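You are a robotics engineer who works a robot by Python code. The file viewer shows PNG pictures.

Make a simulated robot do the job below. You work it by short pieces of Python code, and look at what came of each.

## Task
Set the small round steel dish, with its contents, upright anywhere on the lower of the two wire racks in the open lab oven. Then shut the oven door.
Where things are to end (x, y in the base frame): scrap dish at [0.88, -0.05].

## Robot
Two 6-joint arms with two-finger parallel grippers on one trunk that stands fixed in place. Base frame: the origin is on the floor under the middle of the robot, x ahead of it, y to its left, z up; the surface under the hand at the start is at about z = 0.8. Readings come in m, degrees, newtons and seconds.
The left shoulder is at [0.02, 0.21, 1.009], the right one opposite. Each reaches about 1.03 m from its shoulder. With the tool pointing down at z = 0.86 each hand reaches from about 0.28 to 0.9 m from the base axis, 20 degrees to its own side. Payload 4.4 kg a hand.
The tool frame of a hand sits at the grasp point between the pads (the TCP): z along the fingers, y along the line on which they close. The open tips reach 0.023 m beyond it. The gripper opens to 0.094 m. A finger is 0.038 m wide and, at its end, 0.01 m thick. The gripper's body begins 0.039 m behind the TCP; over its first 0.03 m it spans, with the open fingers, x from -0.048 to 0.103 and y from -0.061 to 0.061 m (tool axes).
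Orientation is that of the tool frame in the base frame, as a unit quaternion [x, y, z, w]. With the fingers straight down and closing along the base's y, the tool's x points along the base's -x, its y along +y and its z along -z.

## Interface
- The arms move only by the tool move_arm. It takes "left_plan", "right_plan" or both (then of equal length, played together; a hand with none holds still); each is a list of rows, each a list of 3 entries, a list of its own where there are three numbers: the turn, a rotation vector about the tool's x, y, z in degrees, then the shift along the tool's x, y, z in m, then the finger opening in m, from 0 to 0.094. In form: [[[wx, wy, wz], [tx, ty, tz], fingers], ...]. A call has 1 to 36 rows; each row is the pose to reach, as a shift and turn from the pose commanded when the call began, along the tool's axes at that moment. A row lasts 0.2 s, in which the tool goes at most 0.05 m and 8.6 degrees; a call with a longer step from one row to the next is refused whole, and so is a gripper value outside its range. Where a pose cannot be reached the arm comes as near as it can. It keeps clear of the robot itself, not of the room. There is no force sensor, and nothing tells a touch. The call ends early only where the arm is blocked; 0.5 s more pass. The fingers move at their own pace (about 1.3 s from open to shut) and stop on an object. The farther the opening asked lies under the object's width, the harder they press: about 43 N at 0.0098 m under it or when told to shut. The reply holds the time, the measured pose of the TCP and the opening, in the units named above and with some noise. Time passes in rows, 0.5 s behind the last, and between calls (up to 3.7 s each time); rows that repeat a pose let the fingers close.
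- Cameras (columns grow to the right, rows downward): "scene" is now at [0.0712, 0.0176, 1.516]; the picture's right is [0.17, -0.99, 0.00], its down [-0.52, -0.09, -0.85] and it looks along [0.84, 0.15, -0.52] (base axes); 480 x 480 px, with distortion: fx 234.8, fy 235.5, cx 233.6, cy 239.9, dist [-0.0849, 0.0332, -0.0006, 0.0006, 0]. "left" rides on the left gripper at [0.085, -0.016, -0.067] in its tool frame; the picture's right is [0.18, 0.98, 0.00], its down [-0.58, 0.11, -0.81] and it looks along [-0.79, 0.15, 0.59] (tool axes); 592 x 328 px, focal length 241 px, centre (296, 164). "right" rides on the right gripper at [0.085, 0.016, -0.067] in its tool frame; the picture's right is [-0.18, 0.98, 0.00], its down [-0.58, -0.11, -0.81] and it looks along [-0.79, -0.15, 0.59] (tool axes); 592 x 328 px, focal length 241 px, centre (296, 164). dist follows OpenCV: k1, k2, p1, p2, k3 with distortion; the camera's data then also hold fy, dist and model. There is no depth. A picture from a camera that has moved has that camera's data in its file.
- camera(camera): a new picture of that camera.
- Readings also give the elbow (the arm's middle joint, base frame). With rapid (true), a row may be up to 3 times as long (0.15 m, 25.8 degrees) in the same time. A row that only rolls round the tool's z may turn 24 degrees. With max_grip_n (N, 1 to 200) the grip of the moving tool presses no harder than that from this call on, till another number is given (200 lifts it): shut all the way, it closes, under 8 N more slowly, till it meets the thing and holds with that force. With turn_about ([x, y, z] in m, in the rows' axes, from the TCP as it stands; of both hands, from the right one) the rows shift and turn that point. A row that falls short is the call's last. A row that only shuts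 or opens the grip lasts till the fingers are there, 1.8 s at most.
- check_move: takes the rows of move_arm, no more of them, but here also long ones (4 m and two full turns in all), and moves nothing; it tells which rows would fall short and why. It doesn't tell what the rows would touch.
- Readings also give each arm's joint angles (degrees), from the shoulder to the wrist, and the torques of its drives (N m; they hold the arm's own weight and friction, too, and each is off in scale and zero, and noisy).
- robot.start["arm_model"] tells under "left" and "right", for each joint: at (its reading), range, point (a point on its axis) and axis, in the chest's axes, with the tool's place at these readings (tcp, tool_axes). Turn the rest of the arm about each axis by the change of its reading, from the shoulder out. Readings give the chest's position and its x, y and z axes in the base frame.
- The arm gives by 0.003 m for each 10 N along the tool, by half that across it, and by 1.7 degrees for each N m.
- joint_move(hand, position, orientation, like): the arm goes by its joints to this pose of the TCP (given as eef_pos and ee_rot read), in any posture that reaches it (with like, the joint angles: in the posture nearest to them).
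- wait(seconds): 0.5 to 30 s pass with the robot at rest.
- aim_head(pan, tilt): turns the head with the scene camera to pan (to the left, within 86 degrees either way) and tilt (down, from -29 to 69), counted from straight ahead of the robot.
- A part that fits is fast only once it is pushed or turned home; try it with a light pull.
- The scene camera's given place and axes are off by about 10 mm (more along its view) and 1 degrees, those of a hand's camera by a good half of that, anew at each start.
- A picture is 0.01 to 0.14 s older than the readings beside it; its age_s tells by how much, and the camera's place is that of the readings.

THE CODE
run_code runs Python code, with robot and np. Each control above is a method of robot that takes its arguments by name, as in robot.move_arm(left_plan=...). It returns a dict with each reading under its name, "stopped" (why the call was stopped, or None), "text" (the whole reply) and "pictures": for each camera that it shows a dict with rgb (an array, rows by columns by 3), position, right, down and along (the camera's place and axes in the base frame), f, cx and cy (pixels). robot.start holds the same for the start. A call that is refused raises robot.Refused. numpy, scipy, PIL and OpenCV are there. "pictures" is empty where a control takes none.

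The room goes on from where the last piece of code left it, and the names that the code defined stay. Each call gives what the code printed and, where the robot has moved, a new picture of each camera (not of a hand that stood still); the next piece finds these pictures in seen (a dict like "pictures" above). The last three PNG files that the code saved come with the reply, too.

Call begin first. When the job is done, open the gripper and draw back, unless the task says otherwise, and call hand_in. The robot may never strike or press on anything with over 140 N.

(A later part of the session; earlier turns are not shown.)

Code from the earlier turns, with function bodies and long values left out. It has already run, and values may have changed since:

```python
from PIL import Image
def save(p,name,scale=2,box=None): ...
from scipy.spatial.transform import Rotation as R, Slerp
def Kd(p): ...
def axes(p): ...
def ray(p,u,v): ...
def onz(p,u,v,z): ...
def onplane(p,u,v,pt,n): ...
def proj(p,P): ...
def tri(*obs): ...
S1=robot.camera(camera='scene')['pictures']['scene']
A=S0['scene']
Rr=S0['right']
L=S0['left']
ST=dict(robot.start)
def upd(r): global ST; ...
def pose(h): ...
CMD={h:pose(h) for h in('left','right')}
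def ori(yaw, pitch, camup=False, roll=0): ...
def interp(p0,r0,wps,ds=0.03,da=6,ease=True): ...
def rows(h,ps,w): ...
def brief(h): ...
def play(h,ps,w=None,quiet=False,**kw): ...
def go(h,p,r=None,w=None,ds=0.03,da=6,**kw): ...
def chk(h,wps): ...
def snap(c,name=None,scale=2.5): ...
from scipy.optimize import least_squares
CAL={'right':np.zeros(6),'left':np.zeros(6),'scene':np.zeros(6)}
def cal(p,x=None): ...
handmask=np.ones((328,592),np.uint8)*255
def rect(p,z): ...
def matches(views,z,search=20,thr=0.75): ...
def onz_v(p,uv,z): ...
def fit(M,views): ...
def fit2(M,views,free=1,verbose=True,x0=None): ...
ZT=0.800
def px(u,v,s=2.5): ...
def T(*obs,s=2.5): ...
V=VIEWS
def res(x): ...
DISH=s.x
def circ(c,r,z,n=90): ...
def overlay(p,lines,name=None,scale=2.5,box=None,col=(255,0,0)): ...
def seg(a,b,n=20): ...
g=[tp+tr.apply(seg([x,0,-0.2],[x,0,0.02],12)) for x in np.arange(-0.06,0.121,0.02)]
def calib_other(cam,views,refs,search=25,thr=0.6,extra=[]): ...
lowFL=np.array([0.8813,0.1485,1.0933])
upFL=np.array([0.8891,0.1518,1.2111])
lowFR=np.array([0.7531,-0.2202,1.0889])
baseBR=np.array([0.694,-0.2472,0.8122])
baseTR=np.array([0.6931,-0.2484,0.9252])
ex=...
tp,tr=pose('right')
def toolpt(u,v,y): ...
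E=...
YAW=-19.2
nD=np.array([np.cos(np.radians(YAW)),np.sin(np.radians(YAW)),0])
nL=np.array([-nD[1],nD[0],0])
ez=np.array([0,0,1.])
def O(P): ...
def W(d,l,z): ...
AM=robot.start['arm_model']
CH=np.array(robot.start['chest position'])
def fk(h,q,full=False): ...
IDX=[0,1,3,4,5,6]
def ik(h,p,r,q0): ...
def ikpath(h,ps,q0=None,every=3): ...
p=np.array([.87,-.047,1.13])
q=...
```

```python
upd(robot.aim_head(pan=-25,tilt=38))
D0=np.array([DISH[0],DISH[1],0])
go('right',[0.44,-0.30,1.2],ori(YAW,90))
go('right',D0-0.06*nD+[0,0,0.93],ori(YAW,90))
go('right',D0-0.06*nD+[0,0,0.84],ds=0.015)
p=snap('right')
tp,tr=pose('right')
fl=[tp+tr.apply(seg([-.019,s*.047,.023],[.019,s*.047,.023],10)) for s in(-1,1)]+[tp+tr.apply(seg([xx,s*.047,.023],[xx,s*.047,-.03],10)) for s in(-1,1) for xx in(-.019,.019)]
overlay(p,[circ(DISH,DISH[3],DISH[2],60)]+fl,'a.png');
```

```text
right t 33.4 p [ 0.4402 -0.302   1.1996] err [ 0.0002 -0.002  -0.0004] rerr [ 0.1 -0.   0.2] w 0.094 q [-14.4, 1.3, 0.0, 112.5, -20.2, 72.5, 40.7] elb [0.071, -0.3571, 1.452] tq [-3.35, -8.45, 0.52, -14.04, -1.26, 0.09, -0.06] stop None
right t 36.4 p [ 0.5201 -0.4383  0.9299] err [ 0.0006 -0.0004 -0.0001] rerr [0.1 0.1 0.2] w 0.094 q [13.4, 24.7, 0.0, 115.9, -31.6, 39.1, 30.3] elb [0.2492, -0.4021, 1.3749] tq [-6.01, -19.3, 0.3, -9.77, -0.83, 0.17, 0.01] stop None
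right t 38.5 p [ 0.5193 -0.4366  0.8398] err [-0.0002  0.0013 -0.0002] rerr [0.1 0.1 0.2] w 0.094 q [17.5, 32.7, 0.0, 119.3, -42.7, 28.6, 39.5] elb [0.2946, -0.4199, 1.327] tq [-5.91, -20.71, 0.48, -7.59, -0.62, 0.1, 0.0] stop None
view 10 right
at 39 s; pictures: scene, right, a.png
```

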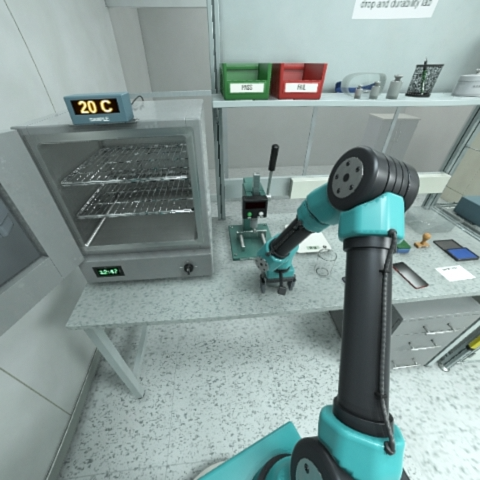

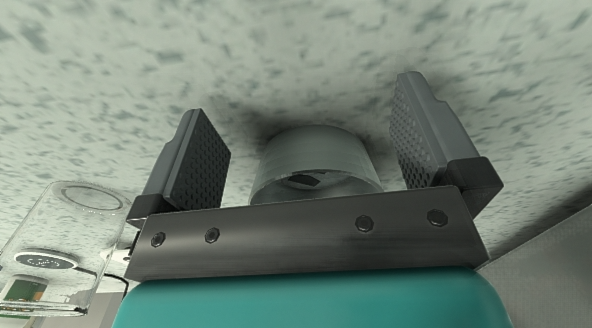

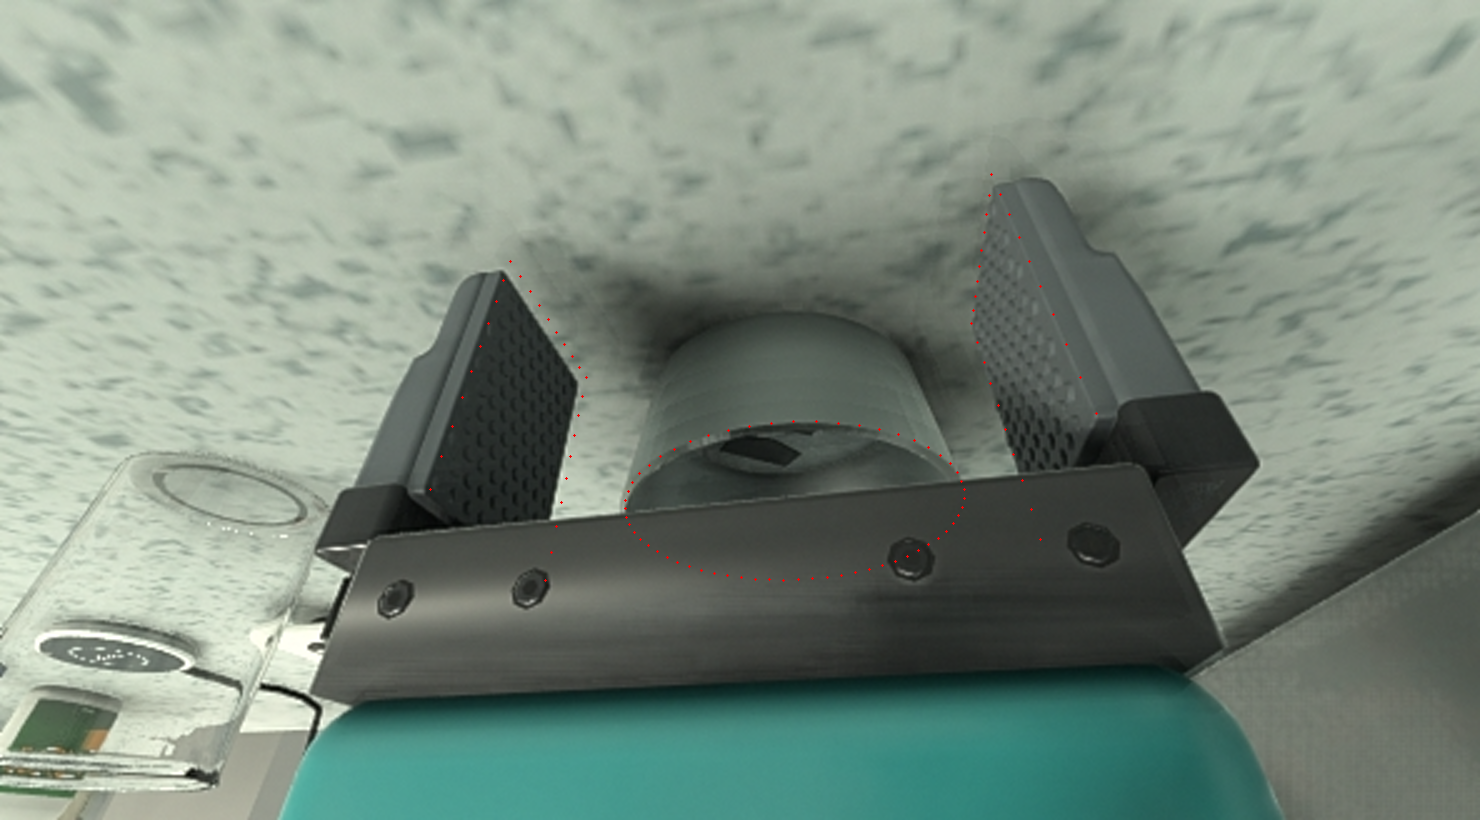

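```python
go('right',D0+[0,0,0.838],ds=0.008)
snap('right','a.png')
play('right',[CMD['right']],w=0.0,max_grip_n=22)
play('right',[CMD['right']]*3,w=0.0)
snap('right','b.png');
```

```text
right t 40.8 p [ 0.576  -0.4579  0.8359] err [-0.0002 -0.0003 -0.0021] rerr [0.  0.1 0.1] w 0.094 q [17.1, 37.7, 0.0, 106.8, -34.9, 34.6, 30.8] elb [0.3234, -0.4152, 1.3008] tq [-7.0, -22.87, 0.29, -9.05, -0.76, 0.21, 0.01] stop None
view 11 right
right t 41.6 p [ 0.5759 -0.4579  0.836 ] err [-0.0003 -0.0003 -0.002 ] rerr [ 0.1 -0.   0.2] w 0.0905 q [17.1, 37.7, 0.0, 106.8, -34.9, 34.6, 30.8] elb [0.3234, -0.4152, 1.3008] tq [-6.95, -22.68, 0.42, -9.22, -0.69, 0.2, -0.03] stop None
right t 42.3 p [ 0.5759 -0.4579  0.836 ] err [-0.0003 -0.0003 -0.002 ] rerr [ 0.2 -0.   0.1] w 0.0905 q [17.1, 37.7, 0.0, 106.8, -34.9, 34.6, 30.8] elb [0.3234, -0.4152, 1.3008] tq [-6.95, -22.76, 0.4, -9.23, -0.69, 0.24, -0.02] stop None
view 12 right
at 42 s; pictures: scene, right, a.png, b.png
```

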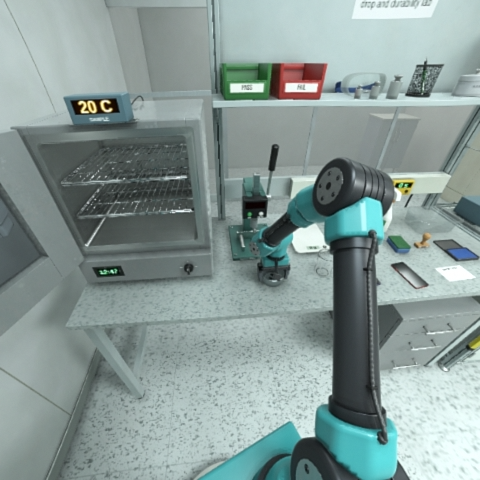

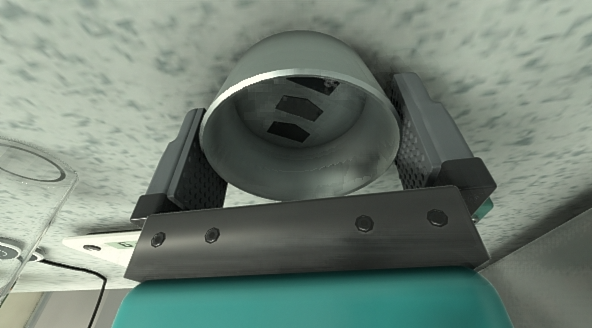

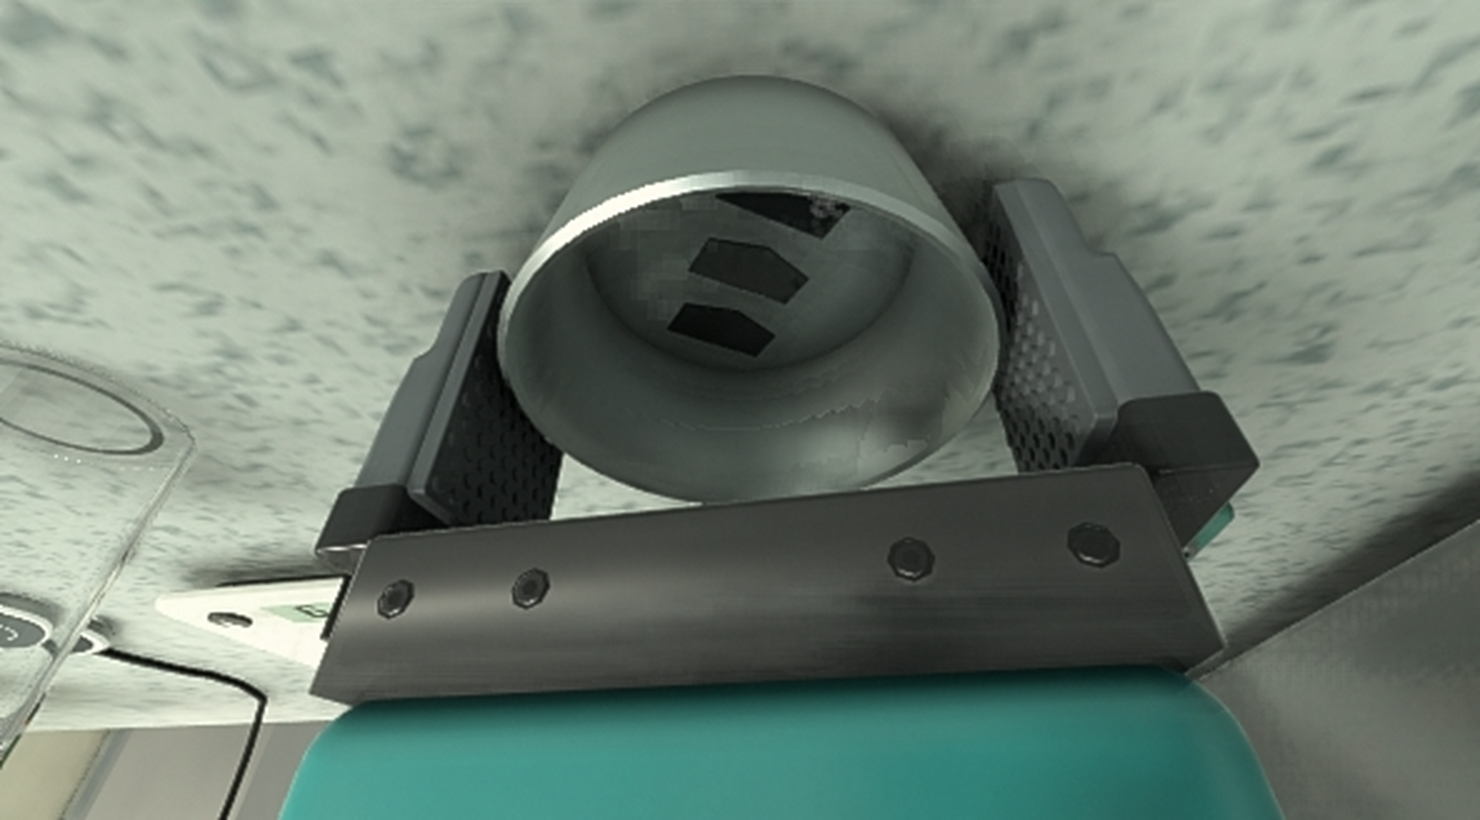

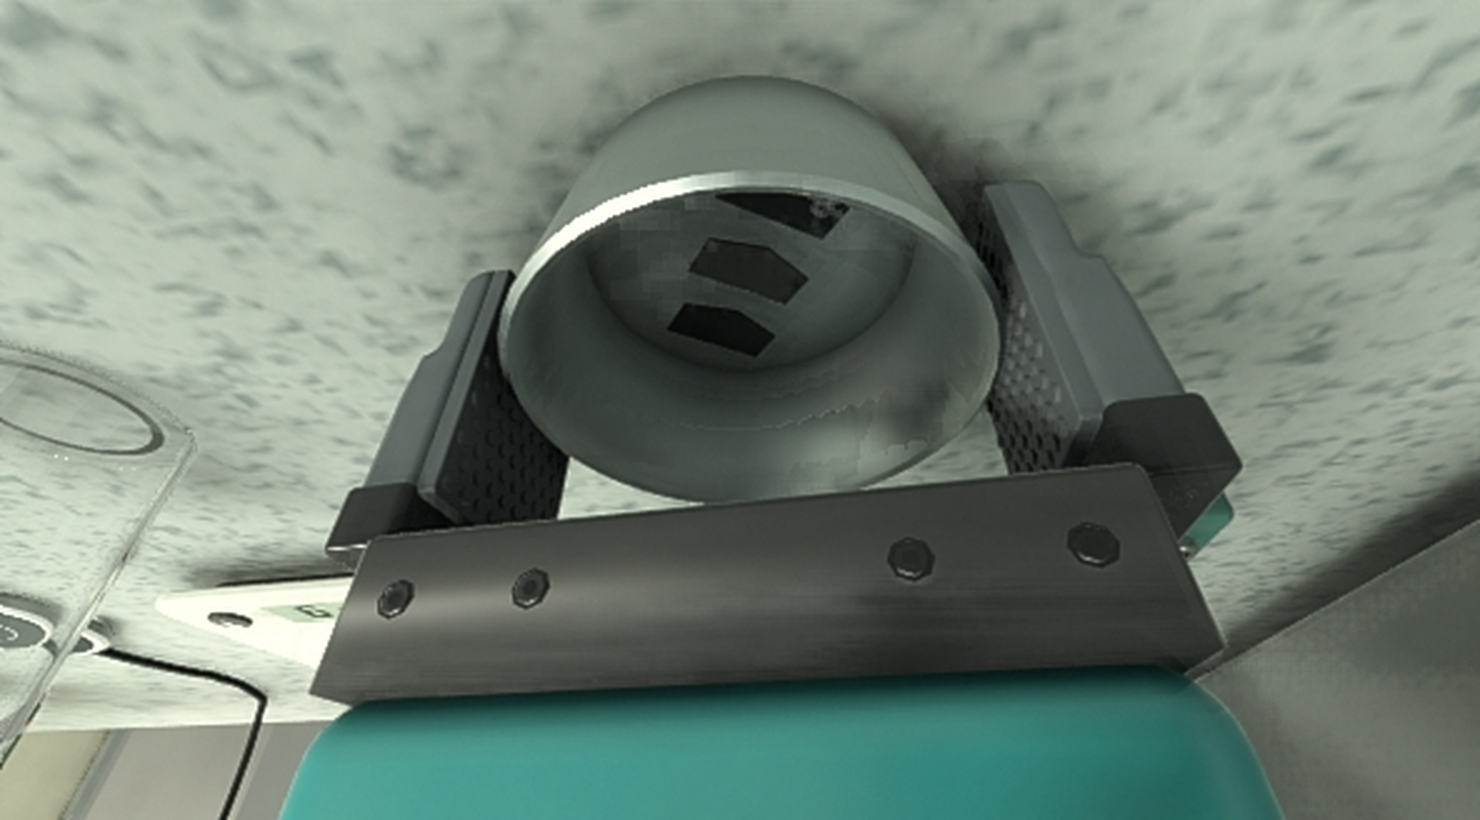

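```python
go('right',D0+[0,0,0.865],ds=0.008)
snap('right','a.png',2)
D1=W(0.602,-0.11,0)
go('right',D1+[0,0,0.865],ds=0.015)
p=snap('right','b.png',2)
```

```text
right t 43.8 p [ 0.5765 -0.4577  0.8628] err [ 0.0003 -0.0001 -0.0022] rerr [0.1 0.1 0.2] w 0.0905 q [16.1, 35.4, 0.0, 106.3, -32.7, 37.3, 29.1] elb [0.312, -0.4122, 1.3175] tq [-7.1, -22.67, 0.47, -10.38, -0.65, 0.28, -0.06] stop None
view 13 right
right t 46.8 p [ 0.5316 -0.2998  0.8647] err [-0.0007  0.0021 -0.0003] rerr [0.1 0.1 0.1] w 0.0905 q [2.7, 33.1, 0.0, 124.3, -44.4, 29.1, 56.7] elb [0.3116, -0.3492, 1.3512] tq [-6.57, -18.97, 0.39, -7.75, -0.68, 0.11, 0.0] stop None
view 14 right
at 47 s; pictures: scene, right, a.png, b.png
```

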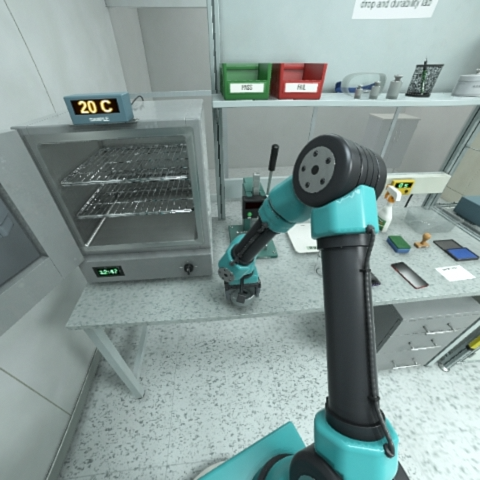

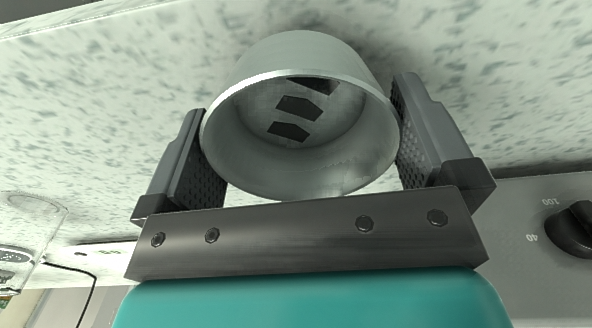

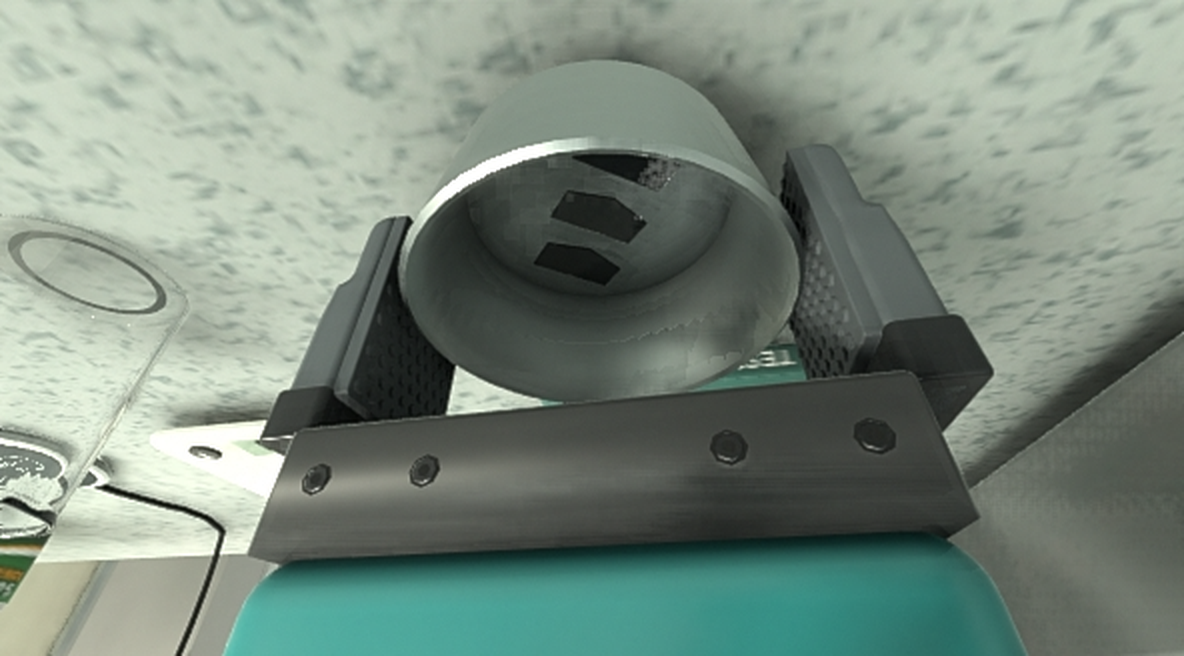

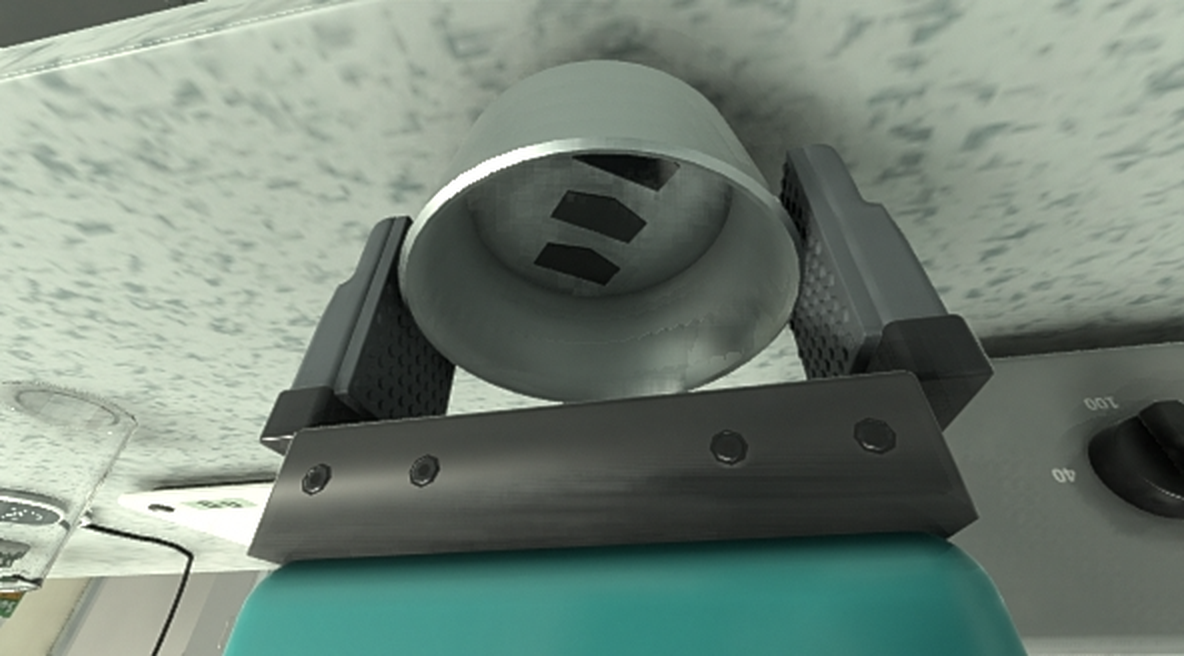

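```python
p=V[14]
print(O([onz(cal(p),*px(u,v,2),ZT) for u,v in((2,79),(350,2),(2,48),(195,2))]))
go('right',D1+[0,0,0.842],ds=0.006)
go('right',D1+[0,0,0.8355],ds=0.003)
snap('right','a.png',2)
```

```text
[[ 0.5439 -0.2704  0.8   ]
 [ 0.5468 -0.1627  0.8   ]
 [ 0.5375 -0.2608  0.8   ]
 [ 0.5389 -0.2008  0.8   ]]
right t 48.1 p [ 0.5324 -0.3019  0.8417] err [ 0.0001 -0.     -0.0003] rerr [ 0.1 -0.   0.2] w 0.0905 q [4.1, 35.3, 0.0, 125.1, -49.1, 26.7, 60.6] elb [0.3234, -0.3534, 1.3388] tq [-6.53, -20.09, 0.49, -6.97, -0.62, 0.1, 0.0] stop None
right t 49.2 p [ 0.532  -0.3012  0.8378] err [-0.0003  0.0007  0.0023] rerr [ 0.1 -0.   0.2] w 0.0905 q [4.4, 35.7, 0.0, 125.3, -50.1, 26.3, 61.4] elb [0.3244, -0.3548, 1.3358] tq [-5.72, -16.74, 0.45, -5.83, -0.4, 0.02, -0.02] stop None
view 15 right
at 49 s; pictures: scene, right, a.png
```

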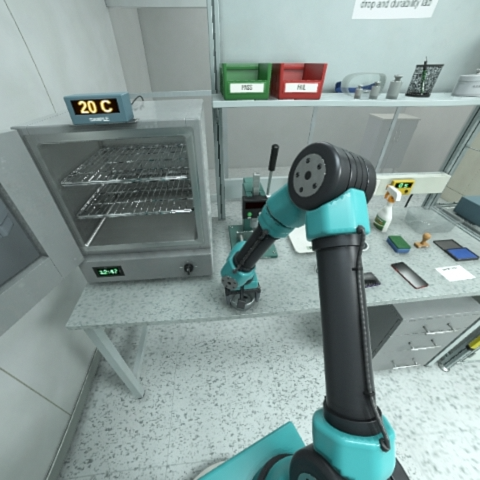

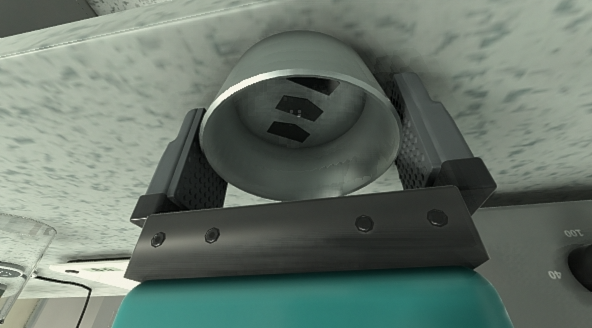

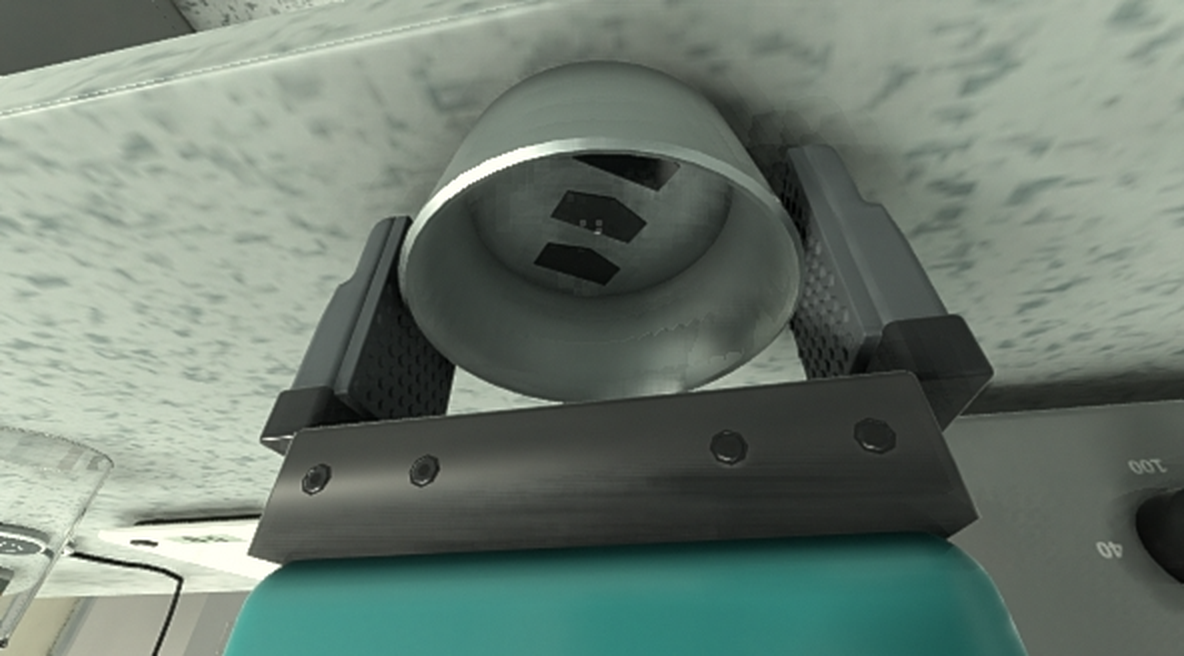

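```python
play('right',[(D1+[0,0,0.837],CMD['right'][1])]*2)
play('right',[CMD['right']]*3,w=0.094)
go('right',D1-0.06*nD+[0,0,0.84],ds=0.008)
snap('right','a.png',2)
go('right',D1-0.06*nD+[0,0,0.93],ds=0.02)
p=snap('right')
overlay(p,[circ(D1,0.0455,0.84,40)],'b.png',5,(200,0,420,200));
```

```text
right t 49.7 p [ 0.5328 -0.3017  0.8371] err [0.0005 0.0002 0.0001] rerr [ 0.1 -0.   0.2] w 0.0905 q [4.4, 35.7, 0.0, 125.1, -49.9, 26.3, 61.2] elb [0.3244, -0.3548, 1.3358] tq [-6.11, -18.56, 0.41, -6.66, -0.61, 0.02, 0.0] stop None
right t 50.5 p [ 0.5322 -0.3019  0.8361] err [-0.0001 -0.     -0.0009] rerr [ 0.1 -0.   0.2] w 0.094 q [4.5, 35.8, 0.0, 125.1, -50.2, 26.2, 61.5] elb [0.326, -0.3531, 1.3335] tq [-6.57, -19.5, 0.39, -6.8, -0.53, 0.14, 0.0] stop None
right t 53.0 p [ 0.4757 -0.2821  0.8405] err [0.     0.     0.0005] rerr [ 0.1 -0.   0.2] w 0.094 q [4.4, 32.1, 0.0, 136.5, -64.5, 22.1, 77.1] elb [0.3022, -0.3577, 1.3508] tq [-5.64, -17.8, 0.55, -5.58, -0.48, 0.07, -0.02] stop None
view 16 right
right t 54.7 p [ 0.4757 -0.2811  0.931 ] err [0.    0.001 0.001] rerr [0.4 0.1 0.1] w 0.094 q [-2.5, 22.6, 0.0, 132.1, -39.3, 32.5, 56.4] elb [0.2381, -0.344, 1.4025] tq [-5.31, -14.83, 0.49, -8.27, -0.67, 0.08, -0.01] stop None
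view 17 right
at 55 s; pictures: scene, right, a.png, b.png
```

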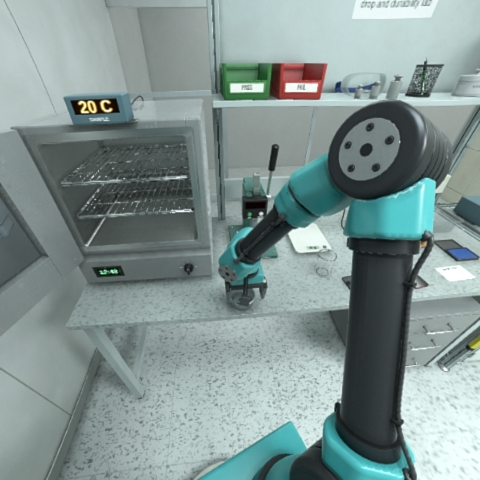

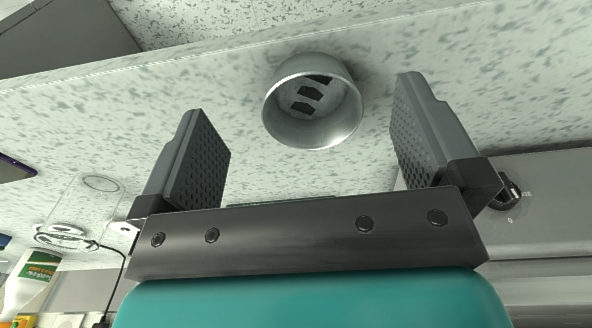

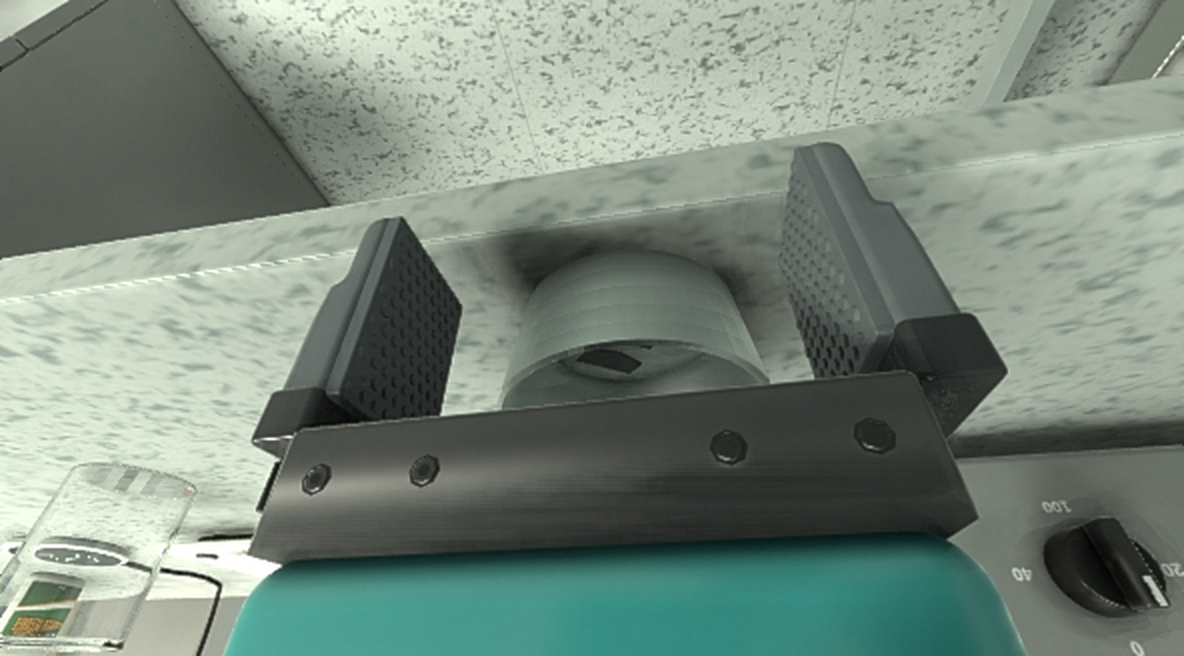

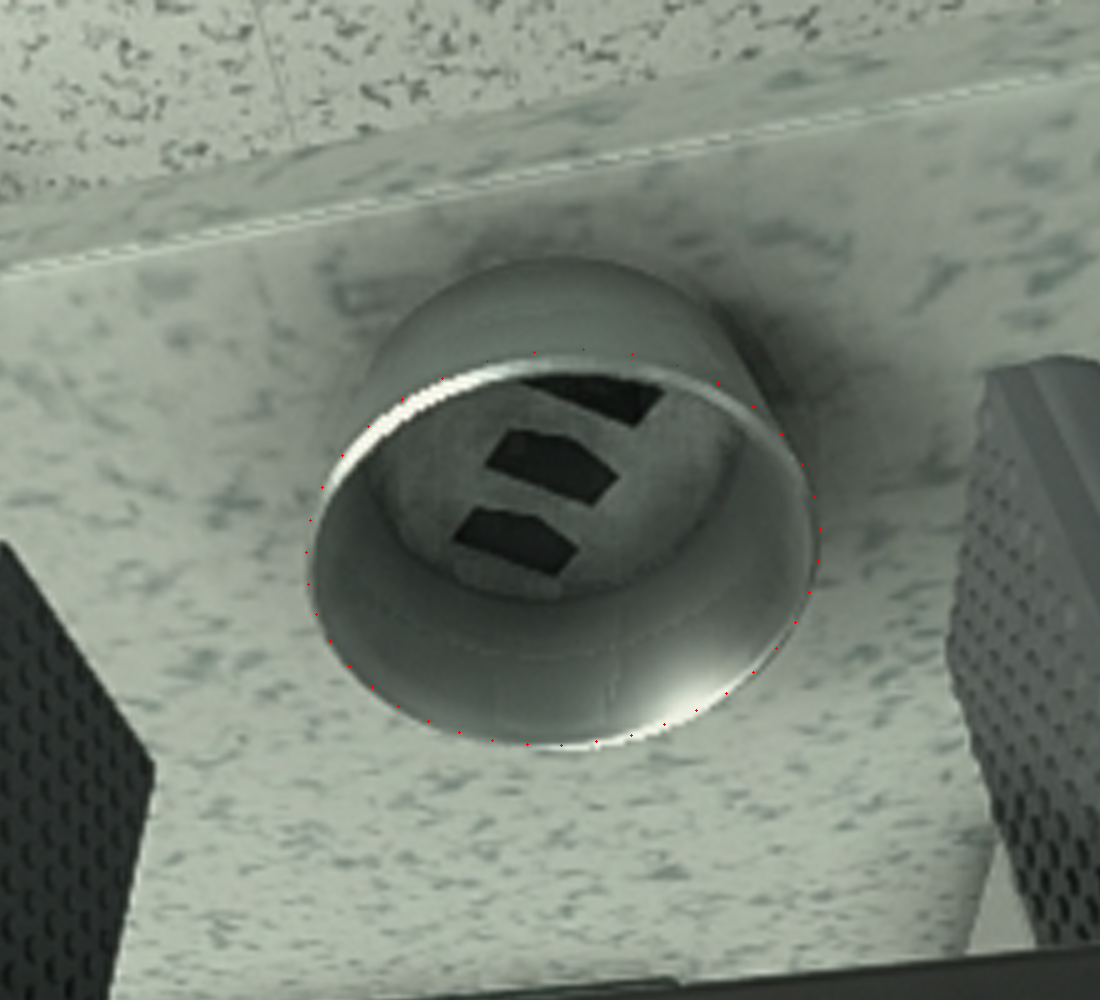

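```python
go('right',W(0.56,-0.05,1.08),ori(YAW,80))
go('right',W(0.66,0.22,1.10),ori(YAW,60))
go('right',W(0.715,0.22,1.088)); snap('right','a.png')
go('right',W(0.715,0.22,1.14)); snap('right','b.png')
go('right',W(0.715,0.22,1.21)); snap('right','c.png');
```

```text
right t 56.8 p [ 0.5142 -0.2322  1.0789] err [ 0.0018 -0.0008 -0.0011] rerr [-0.1  0.4  0. ] w 0.094 q [-16.0, 13.7, 0.0, 122.3, -35.2, 46.9, 58.6] elb [0.1627, -0.3242, 1.442] tq [-4.38, -12.32, 0.46, -12.91, -0.95, 0.13, -0.05] stop None
right t 59.7 p [ 0.6963 -0.0087  1.0988] err [ 0.0007  0.0006 -0.0012] rerr [-0.1  0.4 -0.3] w 0.094 q [-30.3, 39.2, 0.0, 94.7, -55.9, 49.3, 83.8] elb [0.3029, -0.171, 1.3823] tq [-7.09, -21.22, 0.3, -13.64, -1.29, 0.09, 0.02] stop None
right t 60.8 p [ 0.7485 -0.0267  1.0862] err [ 0.0009  0.0007 -0.0018] rerr [-0.1  0.4 -0.2] w 0.094 q [-26.7, 44.1, 0.0, 85.7, -54.0, 49.5, 77.2] elb [0.3365, -0.1648, 1.3528] tq [-7.85, -23.28, 0.33, -13.81, -1.37, -0.04, 0.02] stop None
view 18 right
right t 62.0 p [ 0.748  -0.0281  1.1409] err [ 0.0004 -0.0007  0.0009] rerr [-0.1  0.4 -0.2] w 0.094 q [-28.4, 42.5, 0.0, 80.5, -49.5, 54.7, 71.5] elb [0.3228, -0.1642, 1.3624] tq [-7.69, -22.6, 0.35, -14.86, -1.51, -0.04, 0.0] stop None
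view 19 right
right t 63.4 p [ 0.7483 -0.0276  1.2104] err [ 0.0007 -0.0002  0.0004] rerr [0.1 0.3 0. ] w 0.094 q [-30.4, 41.8, 0.0, 71.1, -44.8, 62.9, 64.2] elb [0.3175, -0.156, 1.3722] tq [-7.48, -22.11, 0.43, -14.96, -1.59, -0.09, 0.01] stop None
view 20 right
at 63 s; pictures: scene, right, a.png, b.png, c.png
```

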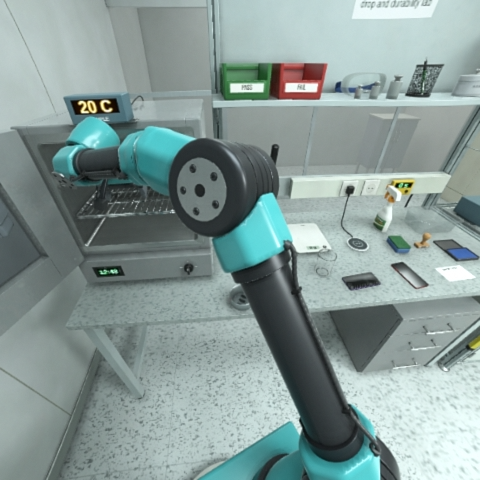

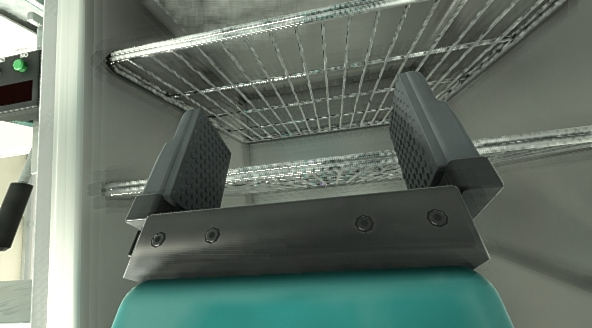

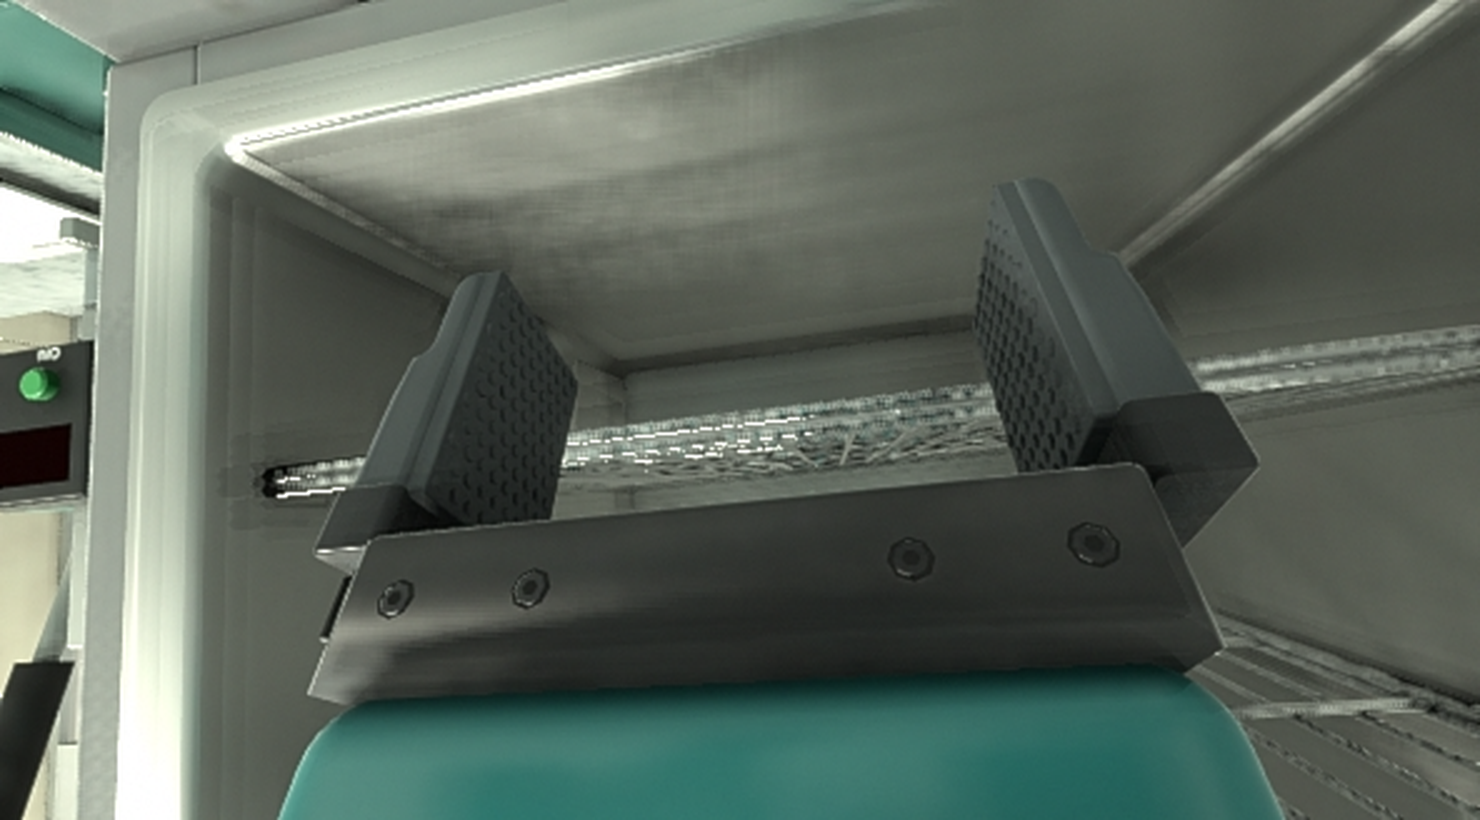

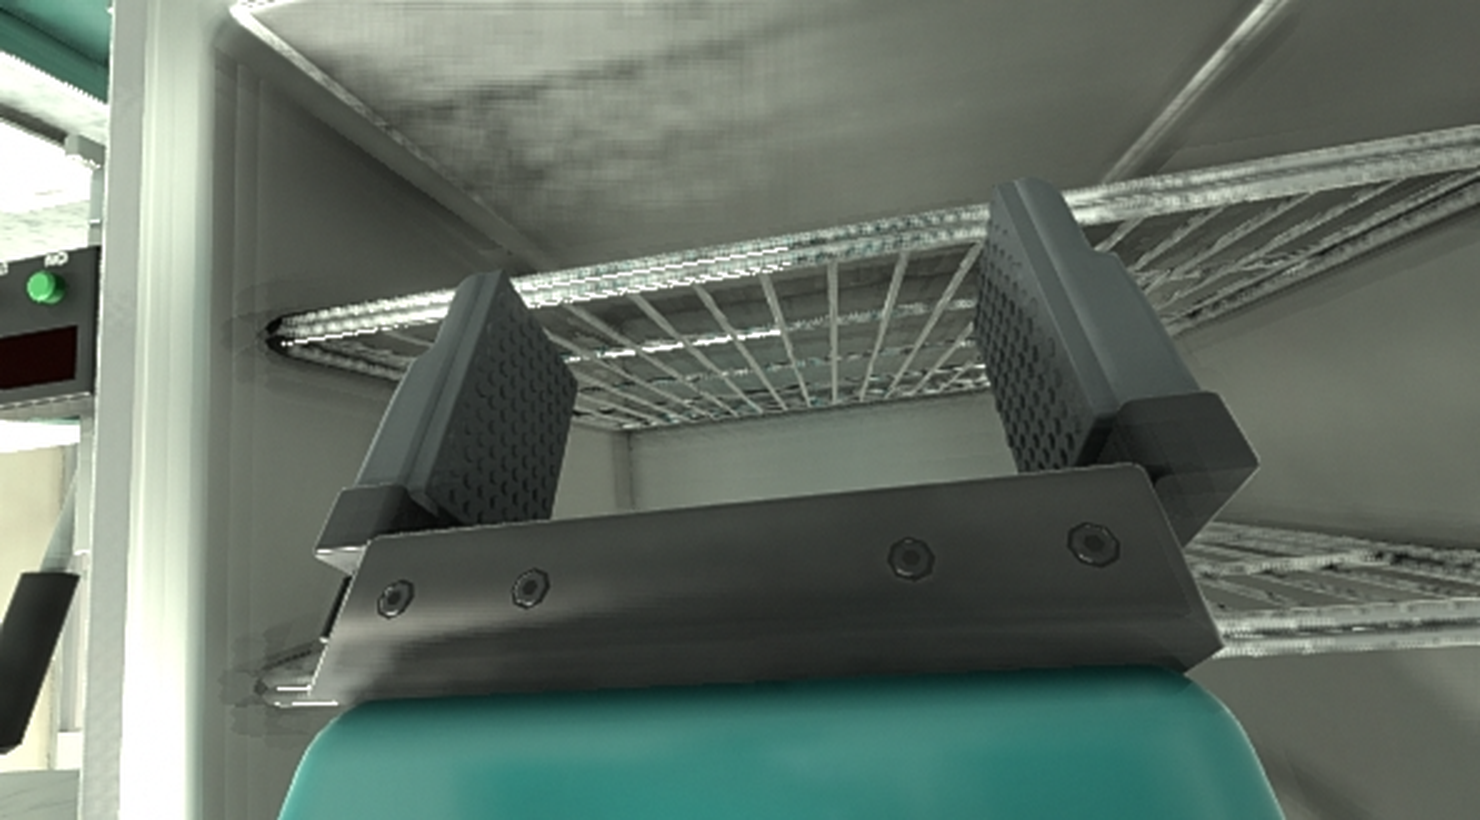

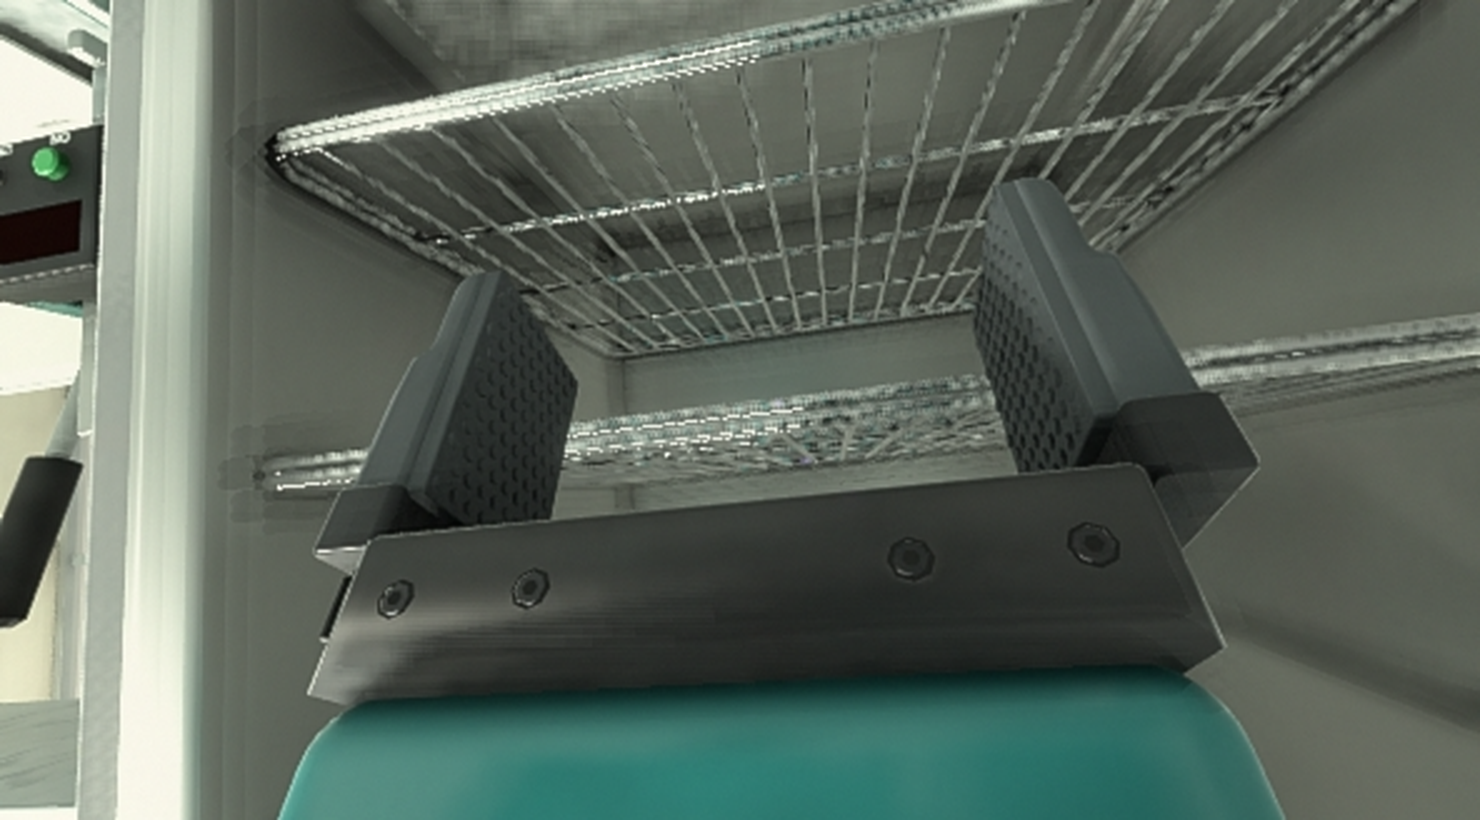

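```python
print(O(T((V[18],268,483),(V[19],272,335),(V[20],272,148))[0]))
def onD(p,u,v,d): return O(onplane(cal(p),*px(u,v),d*nD,nD))
for d in (0.78,0.785,0.79):
    print(d,'low',onD(V[18],780,408,d),onD(V[18],780,440,d)[2],onD(V[19],780,237,d)[2],onD(V[19],780,270,d)[2],onD(V[20],780,28,d)[2],onD(V[20],780,60,d)[2])
    print('   up',onD(V[20],780,398,d),onD(V[20],780,430,d)[2],onD(V[8],780,421,d)[2],onD(V[8],780,442,d)[2])
print('cross',O(T((V[19],830,323),(V[20],812,175))[0]),O(T((V[19],833,362),(V[20],818,250))[0]))
print([O(onz(cal(V[20]),*px(u,v),1.093)).round(3) for u,v in((678,85),(740,70),(807,62),(875,45),(945,30),(822,322),(850,318))])
ims=[overlay(V[k],[],scale=6,box=b) for k,b in((19,(90,80,330,160)),(20,(90,0,330,80)))]
Image.fromarray(np.vstack(ims)).save('a.png')
```

```text
[0.7783 0.0429 1.0898]
0.78 low [0.78   0.2198 1.0852] 1.094578221209433 1.0848572123734963 1.0953000304302236 1.0872406684218543 1.0981050288115057
   up [0.78   0.2189 1.205 ] 1.2143937532286824 1.2059295004695048 1.2162664328533985
0.785 low [0.785  0.2193 1.0845] 1.0941994220762588 1.0827214262006846 1.09345875267857 1.0831551046808372 1.0943291132916533
   up [0.785  0.2184 1.2042] 1.2139322156718027 1.2058677893006027 1.216378679592473
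0.79 low [0.79   0.2188 1.0839] 1.0938206229430845 1.0805856400278728 1.0916174749269163 1.0790695409398203 1.0905531977718008
   up [0.79   0.2179 1.2035] 1.213470678114923 1.2058060781317006 1.2164909263315475
cross [0.8703 0.2358 1.0903] [0.9636 0.234  1.0899]
[array([0.788, 0.195, 1.093]), array([0.787, 0.217, 1.093]), array([0.79 , 0.239, 1.093]), array([0.789, 0.261, 1.093]), array([0.79 , 0.283, 1.093]), array([1.123, 0.228, 1.093]), array([1.123, 0.252, 1.093])]
at 63 s; pictures: a.png
```

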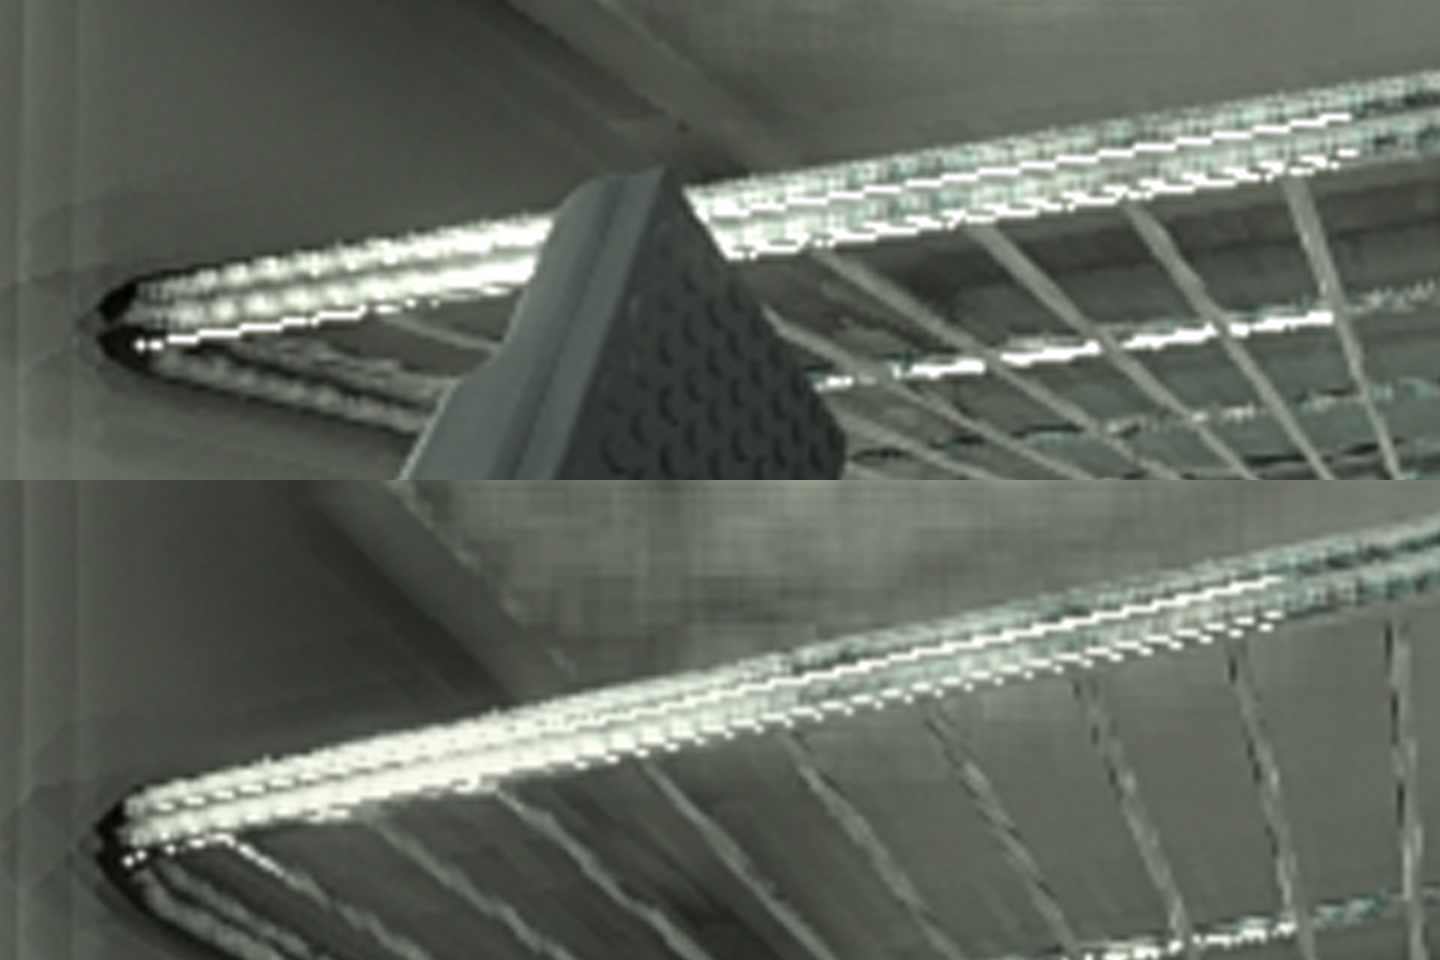

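```python
go('right',W(0.60,0.20,1.18))
go('right',W(0.52,-0.08,1.08),ori(YAW,70))
RG=ori(YAW,10)
D1=W(0.603,-0.11,0)
q,c=ik('right',W(0.52,-0.11,1.05),RG,[0,40,0,135,20,-80,-14]); print(q.round(1),c); qA=q
ps=interp(W(0.52,-0.11,1.05),RG,[(W(0.51,-0.11,0.831),RG),(W(0.592,-0.11,0.831),RG),(W(0.592,-0.11,1.0),RG),(W(0.64,-0.05,1.135),RG),(W(0.66,0.24,1.135),RG),(W(0.836,0.24,1.133),RG)])
ikpath('right',ps,q);
```

```text
right t 65.2 p [ 0.6331 -0.0089  1.1792] err [ 0.0007 -0.0005 -0.0008] rerr [-0.2  0.  -0.2] w 0.094 q [-35.8, 30.4, 0.0, 98.4, -51.3, 55.6, 81.9] elb [0.2409, -0.1919, 1.4234] tq [-5.8, -17.65, 0.44, -14.96, -1.34, 0.19, -0.05] stop None
right t 68.2 p [ 0.4667 -0.2473  1.079 ] err [ 0.0019 -0.0007 -0.001 ] rerr [ 0.1 -0.1  0. ] w 0.094 q [-15.5, 5.7, 0.0, 136.5, -53.9, 37.9, 75.1] elb [0.1029, -0.3449, 1.4472] tq [-3.98, -8.86, 0.44, -12.65, -0.94, 0.14, -0.05] stop None
[-15.4  18.1   0.  148.8  38.  -76.6 -26.9] 1.7728185138084506e-31
0 [ 0.455 -0.275  1.041] [-15.  20.   0. 149.  37. -78. -25.] dq2 BAD
1 [ 0.454 -0.274  1.023] [-14.  23.   0. 150.  36. -82. -23.] dq4 BAD
2 [ 0.453 -0.274  0.995] [-12.  29.   0. 151.  34. -87. -19.] dq6 BAD
3 [ 0.451 -0.274  0.968] [-11.  35.   0. 152.  32. -93. -15.] dq6 BAD
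4 [ 0.45  -0.273  0.94 ] [ -9.  40.   0. 152.  31. -98. -13.] dq6 BAD
5 [ 0.449 -0.273  0.913] [  -7.   46.    0.  152.   29. -102.  -10.] dq5 BAD
6 [ 0.448 -0.272  0.886] [  -6.   51.    0.  151.   28. -106.   -9.] dq5 BAD
7 [ 0.447 -0.272  0.858] [  -4.   56.    0.  150.   27. -110.   -8.] dq5 BAD
8 [ 0.446 -0.272  0.84 ] [  -3.   59.    0.  149.   26. -112.   -7.] dq3 BAD
9 [ 0.445 -0.272  0.831] [  -2.   61.    0.  148.   25. -113.   -7.] dq1 BAD
10 [ 0.454 -0.275  0.831] [  -1.   60.    0.  147.   25. -112.   -8.] dq2 BAD
12 [ 0.497 -0.29   0.831] [   1.   56.    0.  142.   21. -103.  -13.] dq5 
15 [ 0.523 -0.299  0.84 ] [  2.  53.   0. 138.  20. -98. -15.] dq1 
18 [ 0.523 -0.299  0.916] [ -2.  42.   0. 141.  24. -89. -18.] dq4 
21 [ 0.523 -0.299  0.991] [ -6.  29.   0. 141.  28. -79. -23.] dq3 
24 [ 0.534 -0.292  1.022] [ -9.  25.   0. 138.  31. -73. -27.] dq3 
27 [ 0.566 -0.271  1.09 ] [-13.  19.   0. 130.  40. -62. -38.] dq4 
30 [ 0.588 -0.258  1.135] [-16.  17.   0. 123.  46. -57. -46.] dq1 
33 [ 0.611 -0.204  1.135] [-21.  22.   0. 118.  51. -59. -49.] dq3 
36 [ 0.645 -0.124  1.135] [-27.  29.   0. 109.  58. -61. -53.] dq3 
39 [ 0.679 -0.044  1.135] [-31.  37.   0.  98.  64. -62. -58.] dq4 
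42 [0.702 0.01  1.135] [-34.  42.   0.  90.  67. -63. -62.] dq1 
45 [ 0.758 -0.01   1.134] [-30.  45.   0.  81.  67. -58. -66.] dq4 
48 [ 0.841 -0.039  1.133] [-24.  51.   0.  66.  69. -50. -75.] dq6 
50 [ 0.868 -0.048  1.133] [-22.  54.   0.  60.  71. -47. -79.] dq2
at 68 s; pictures: scene, right
```

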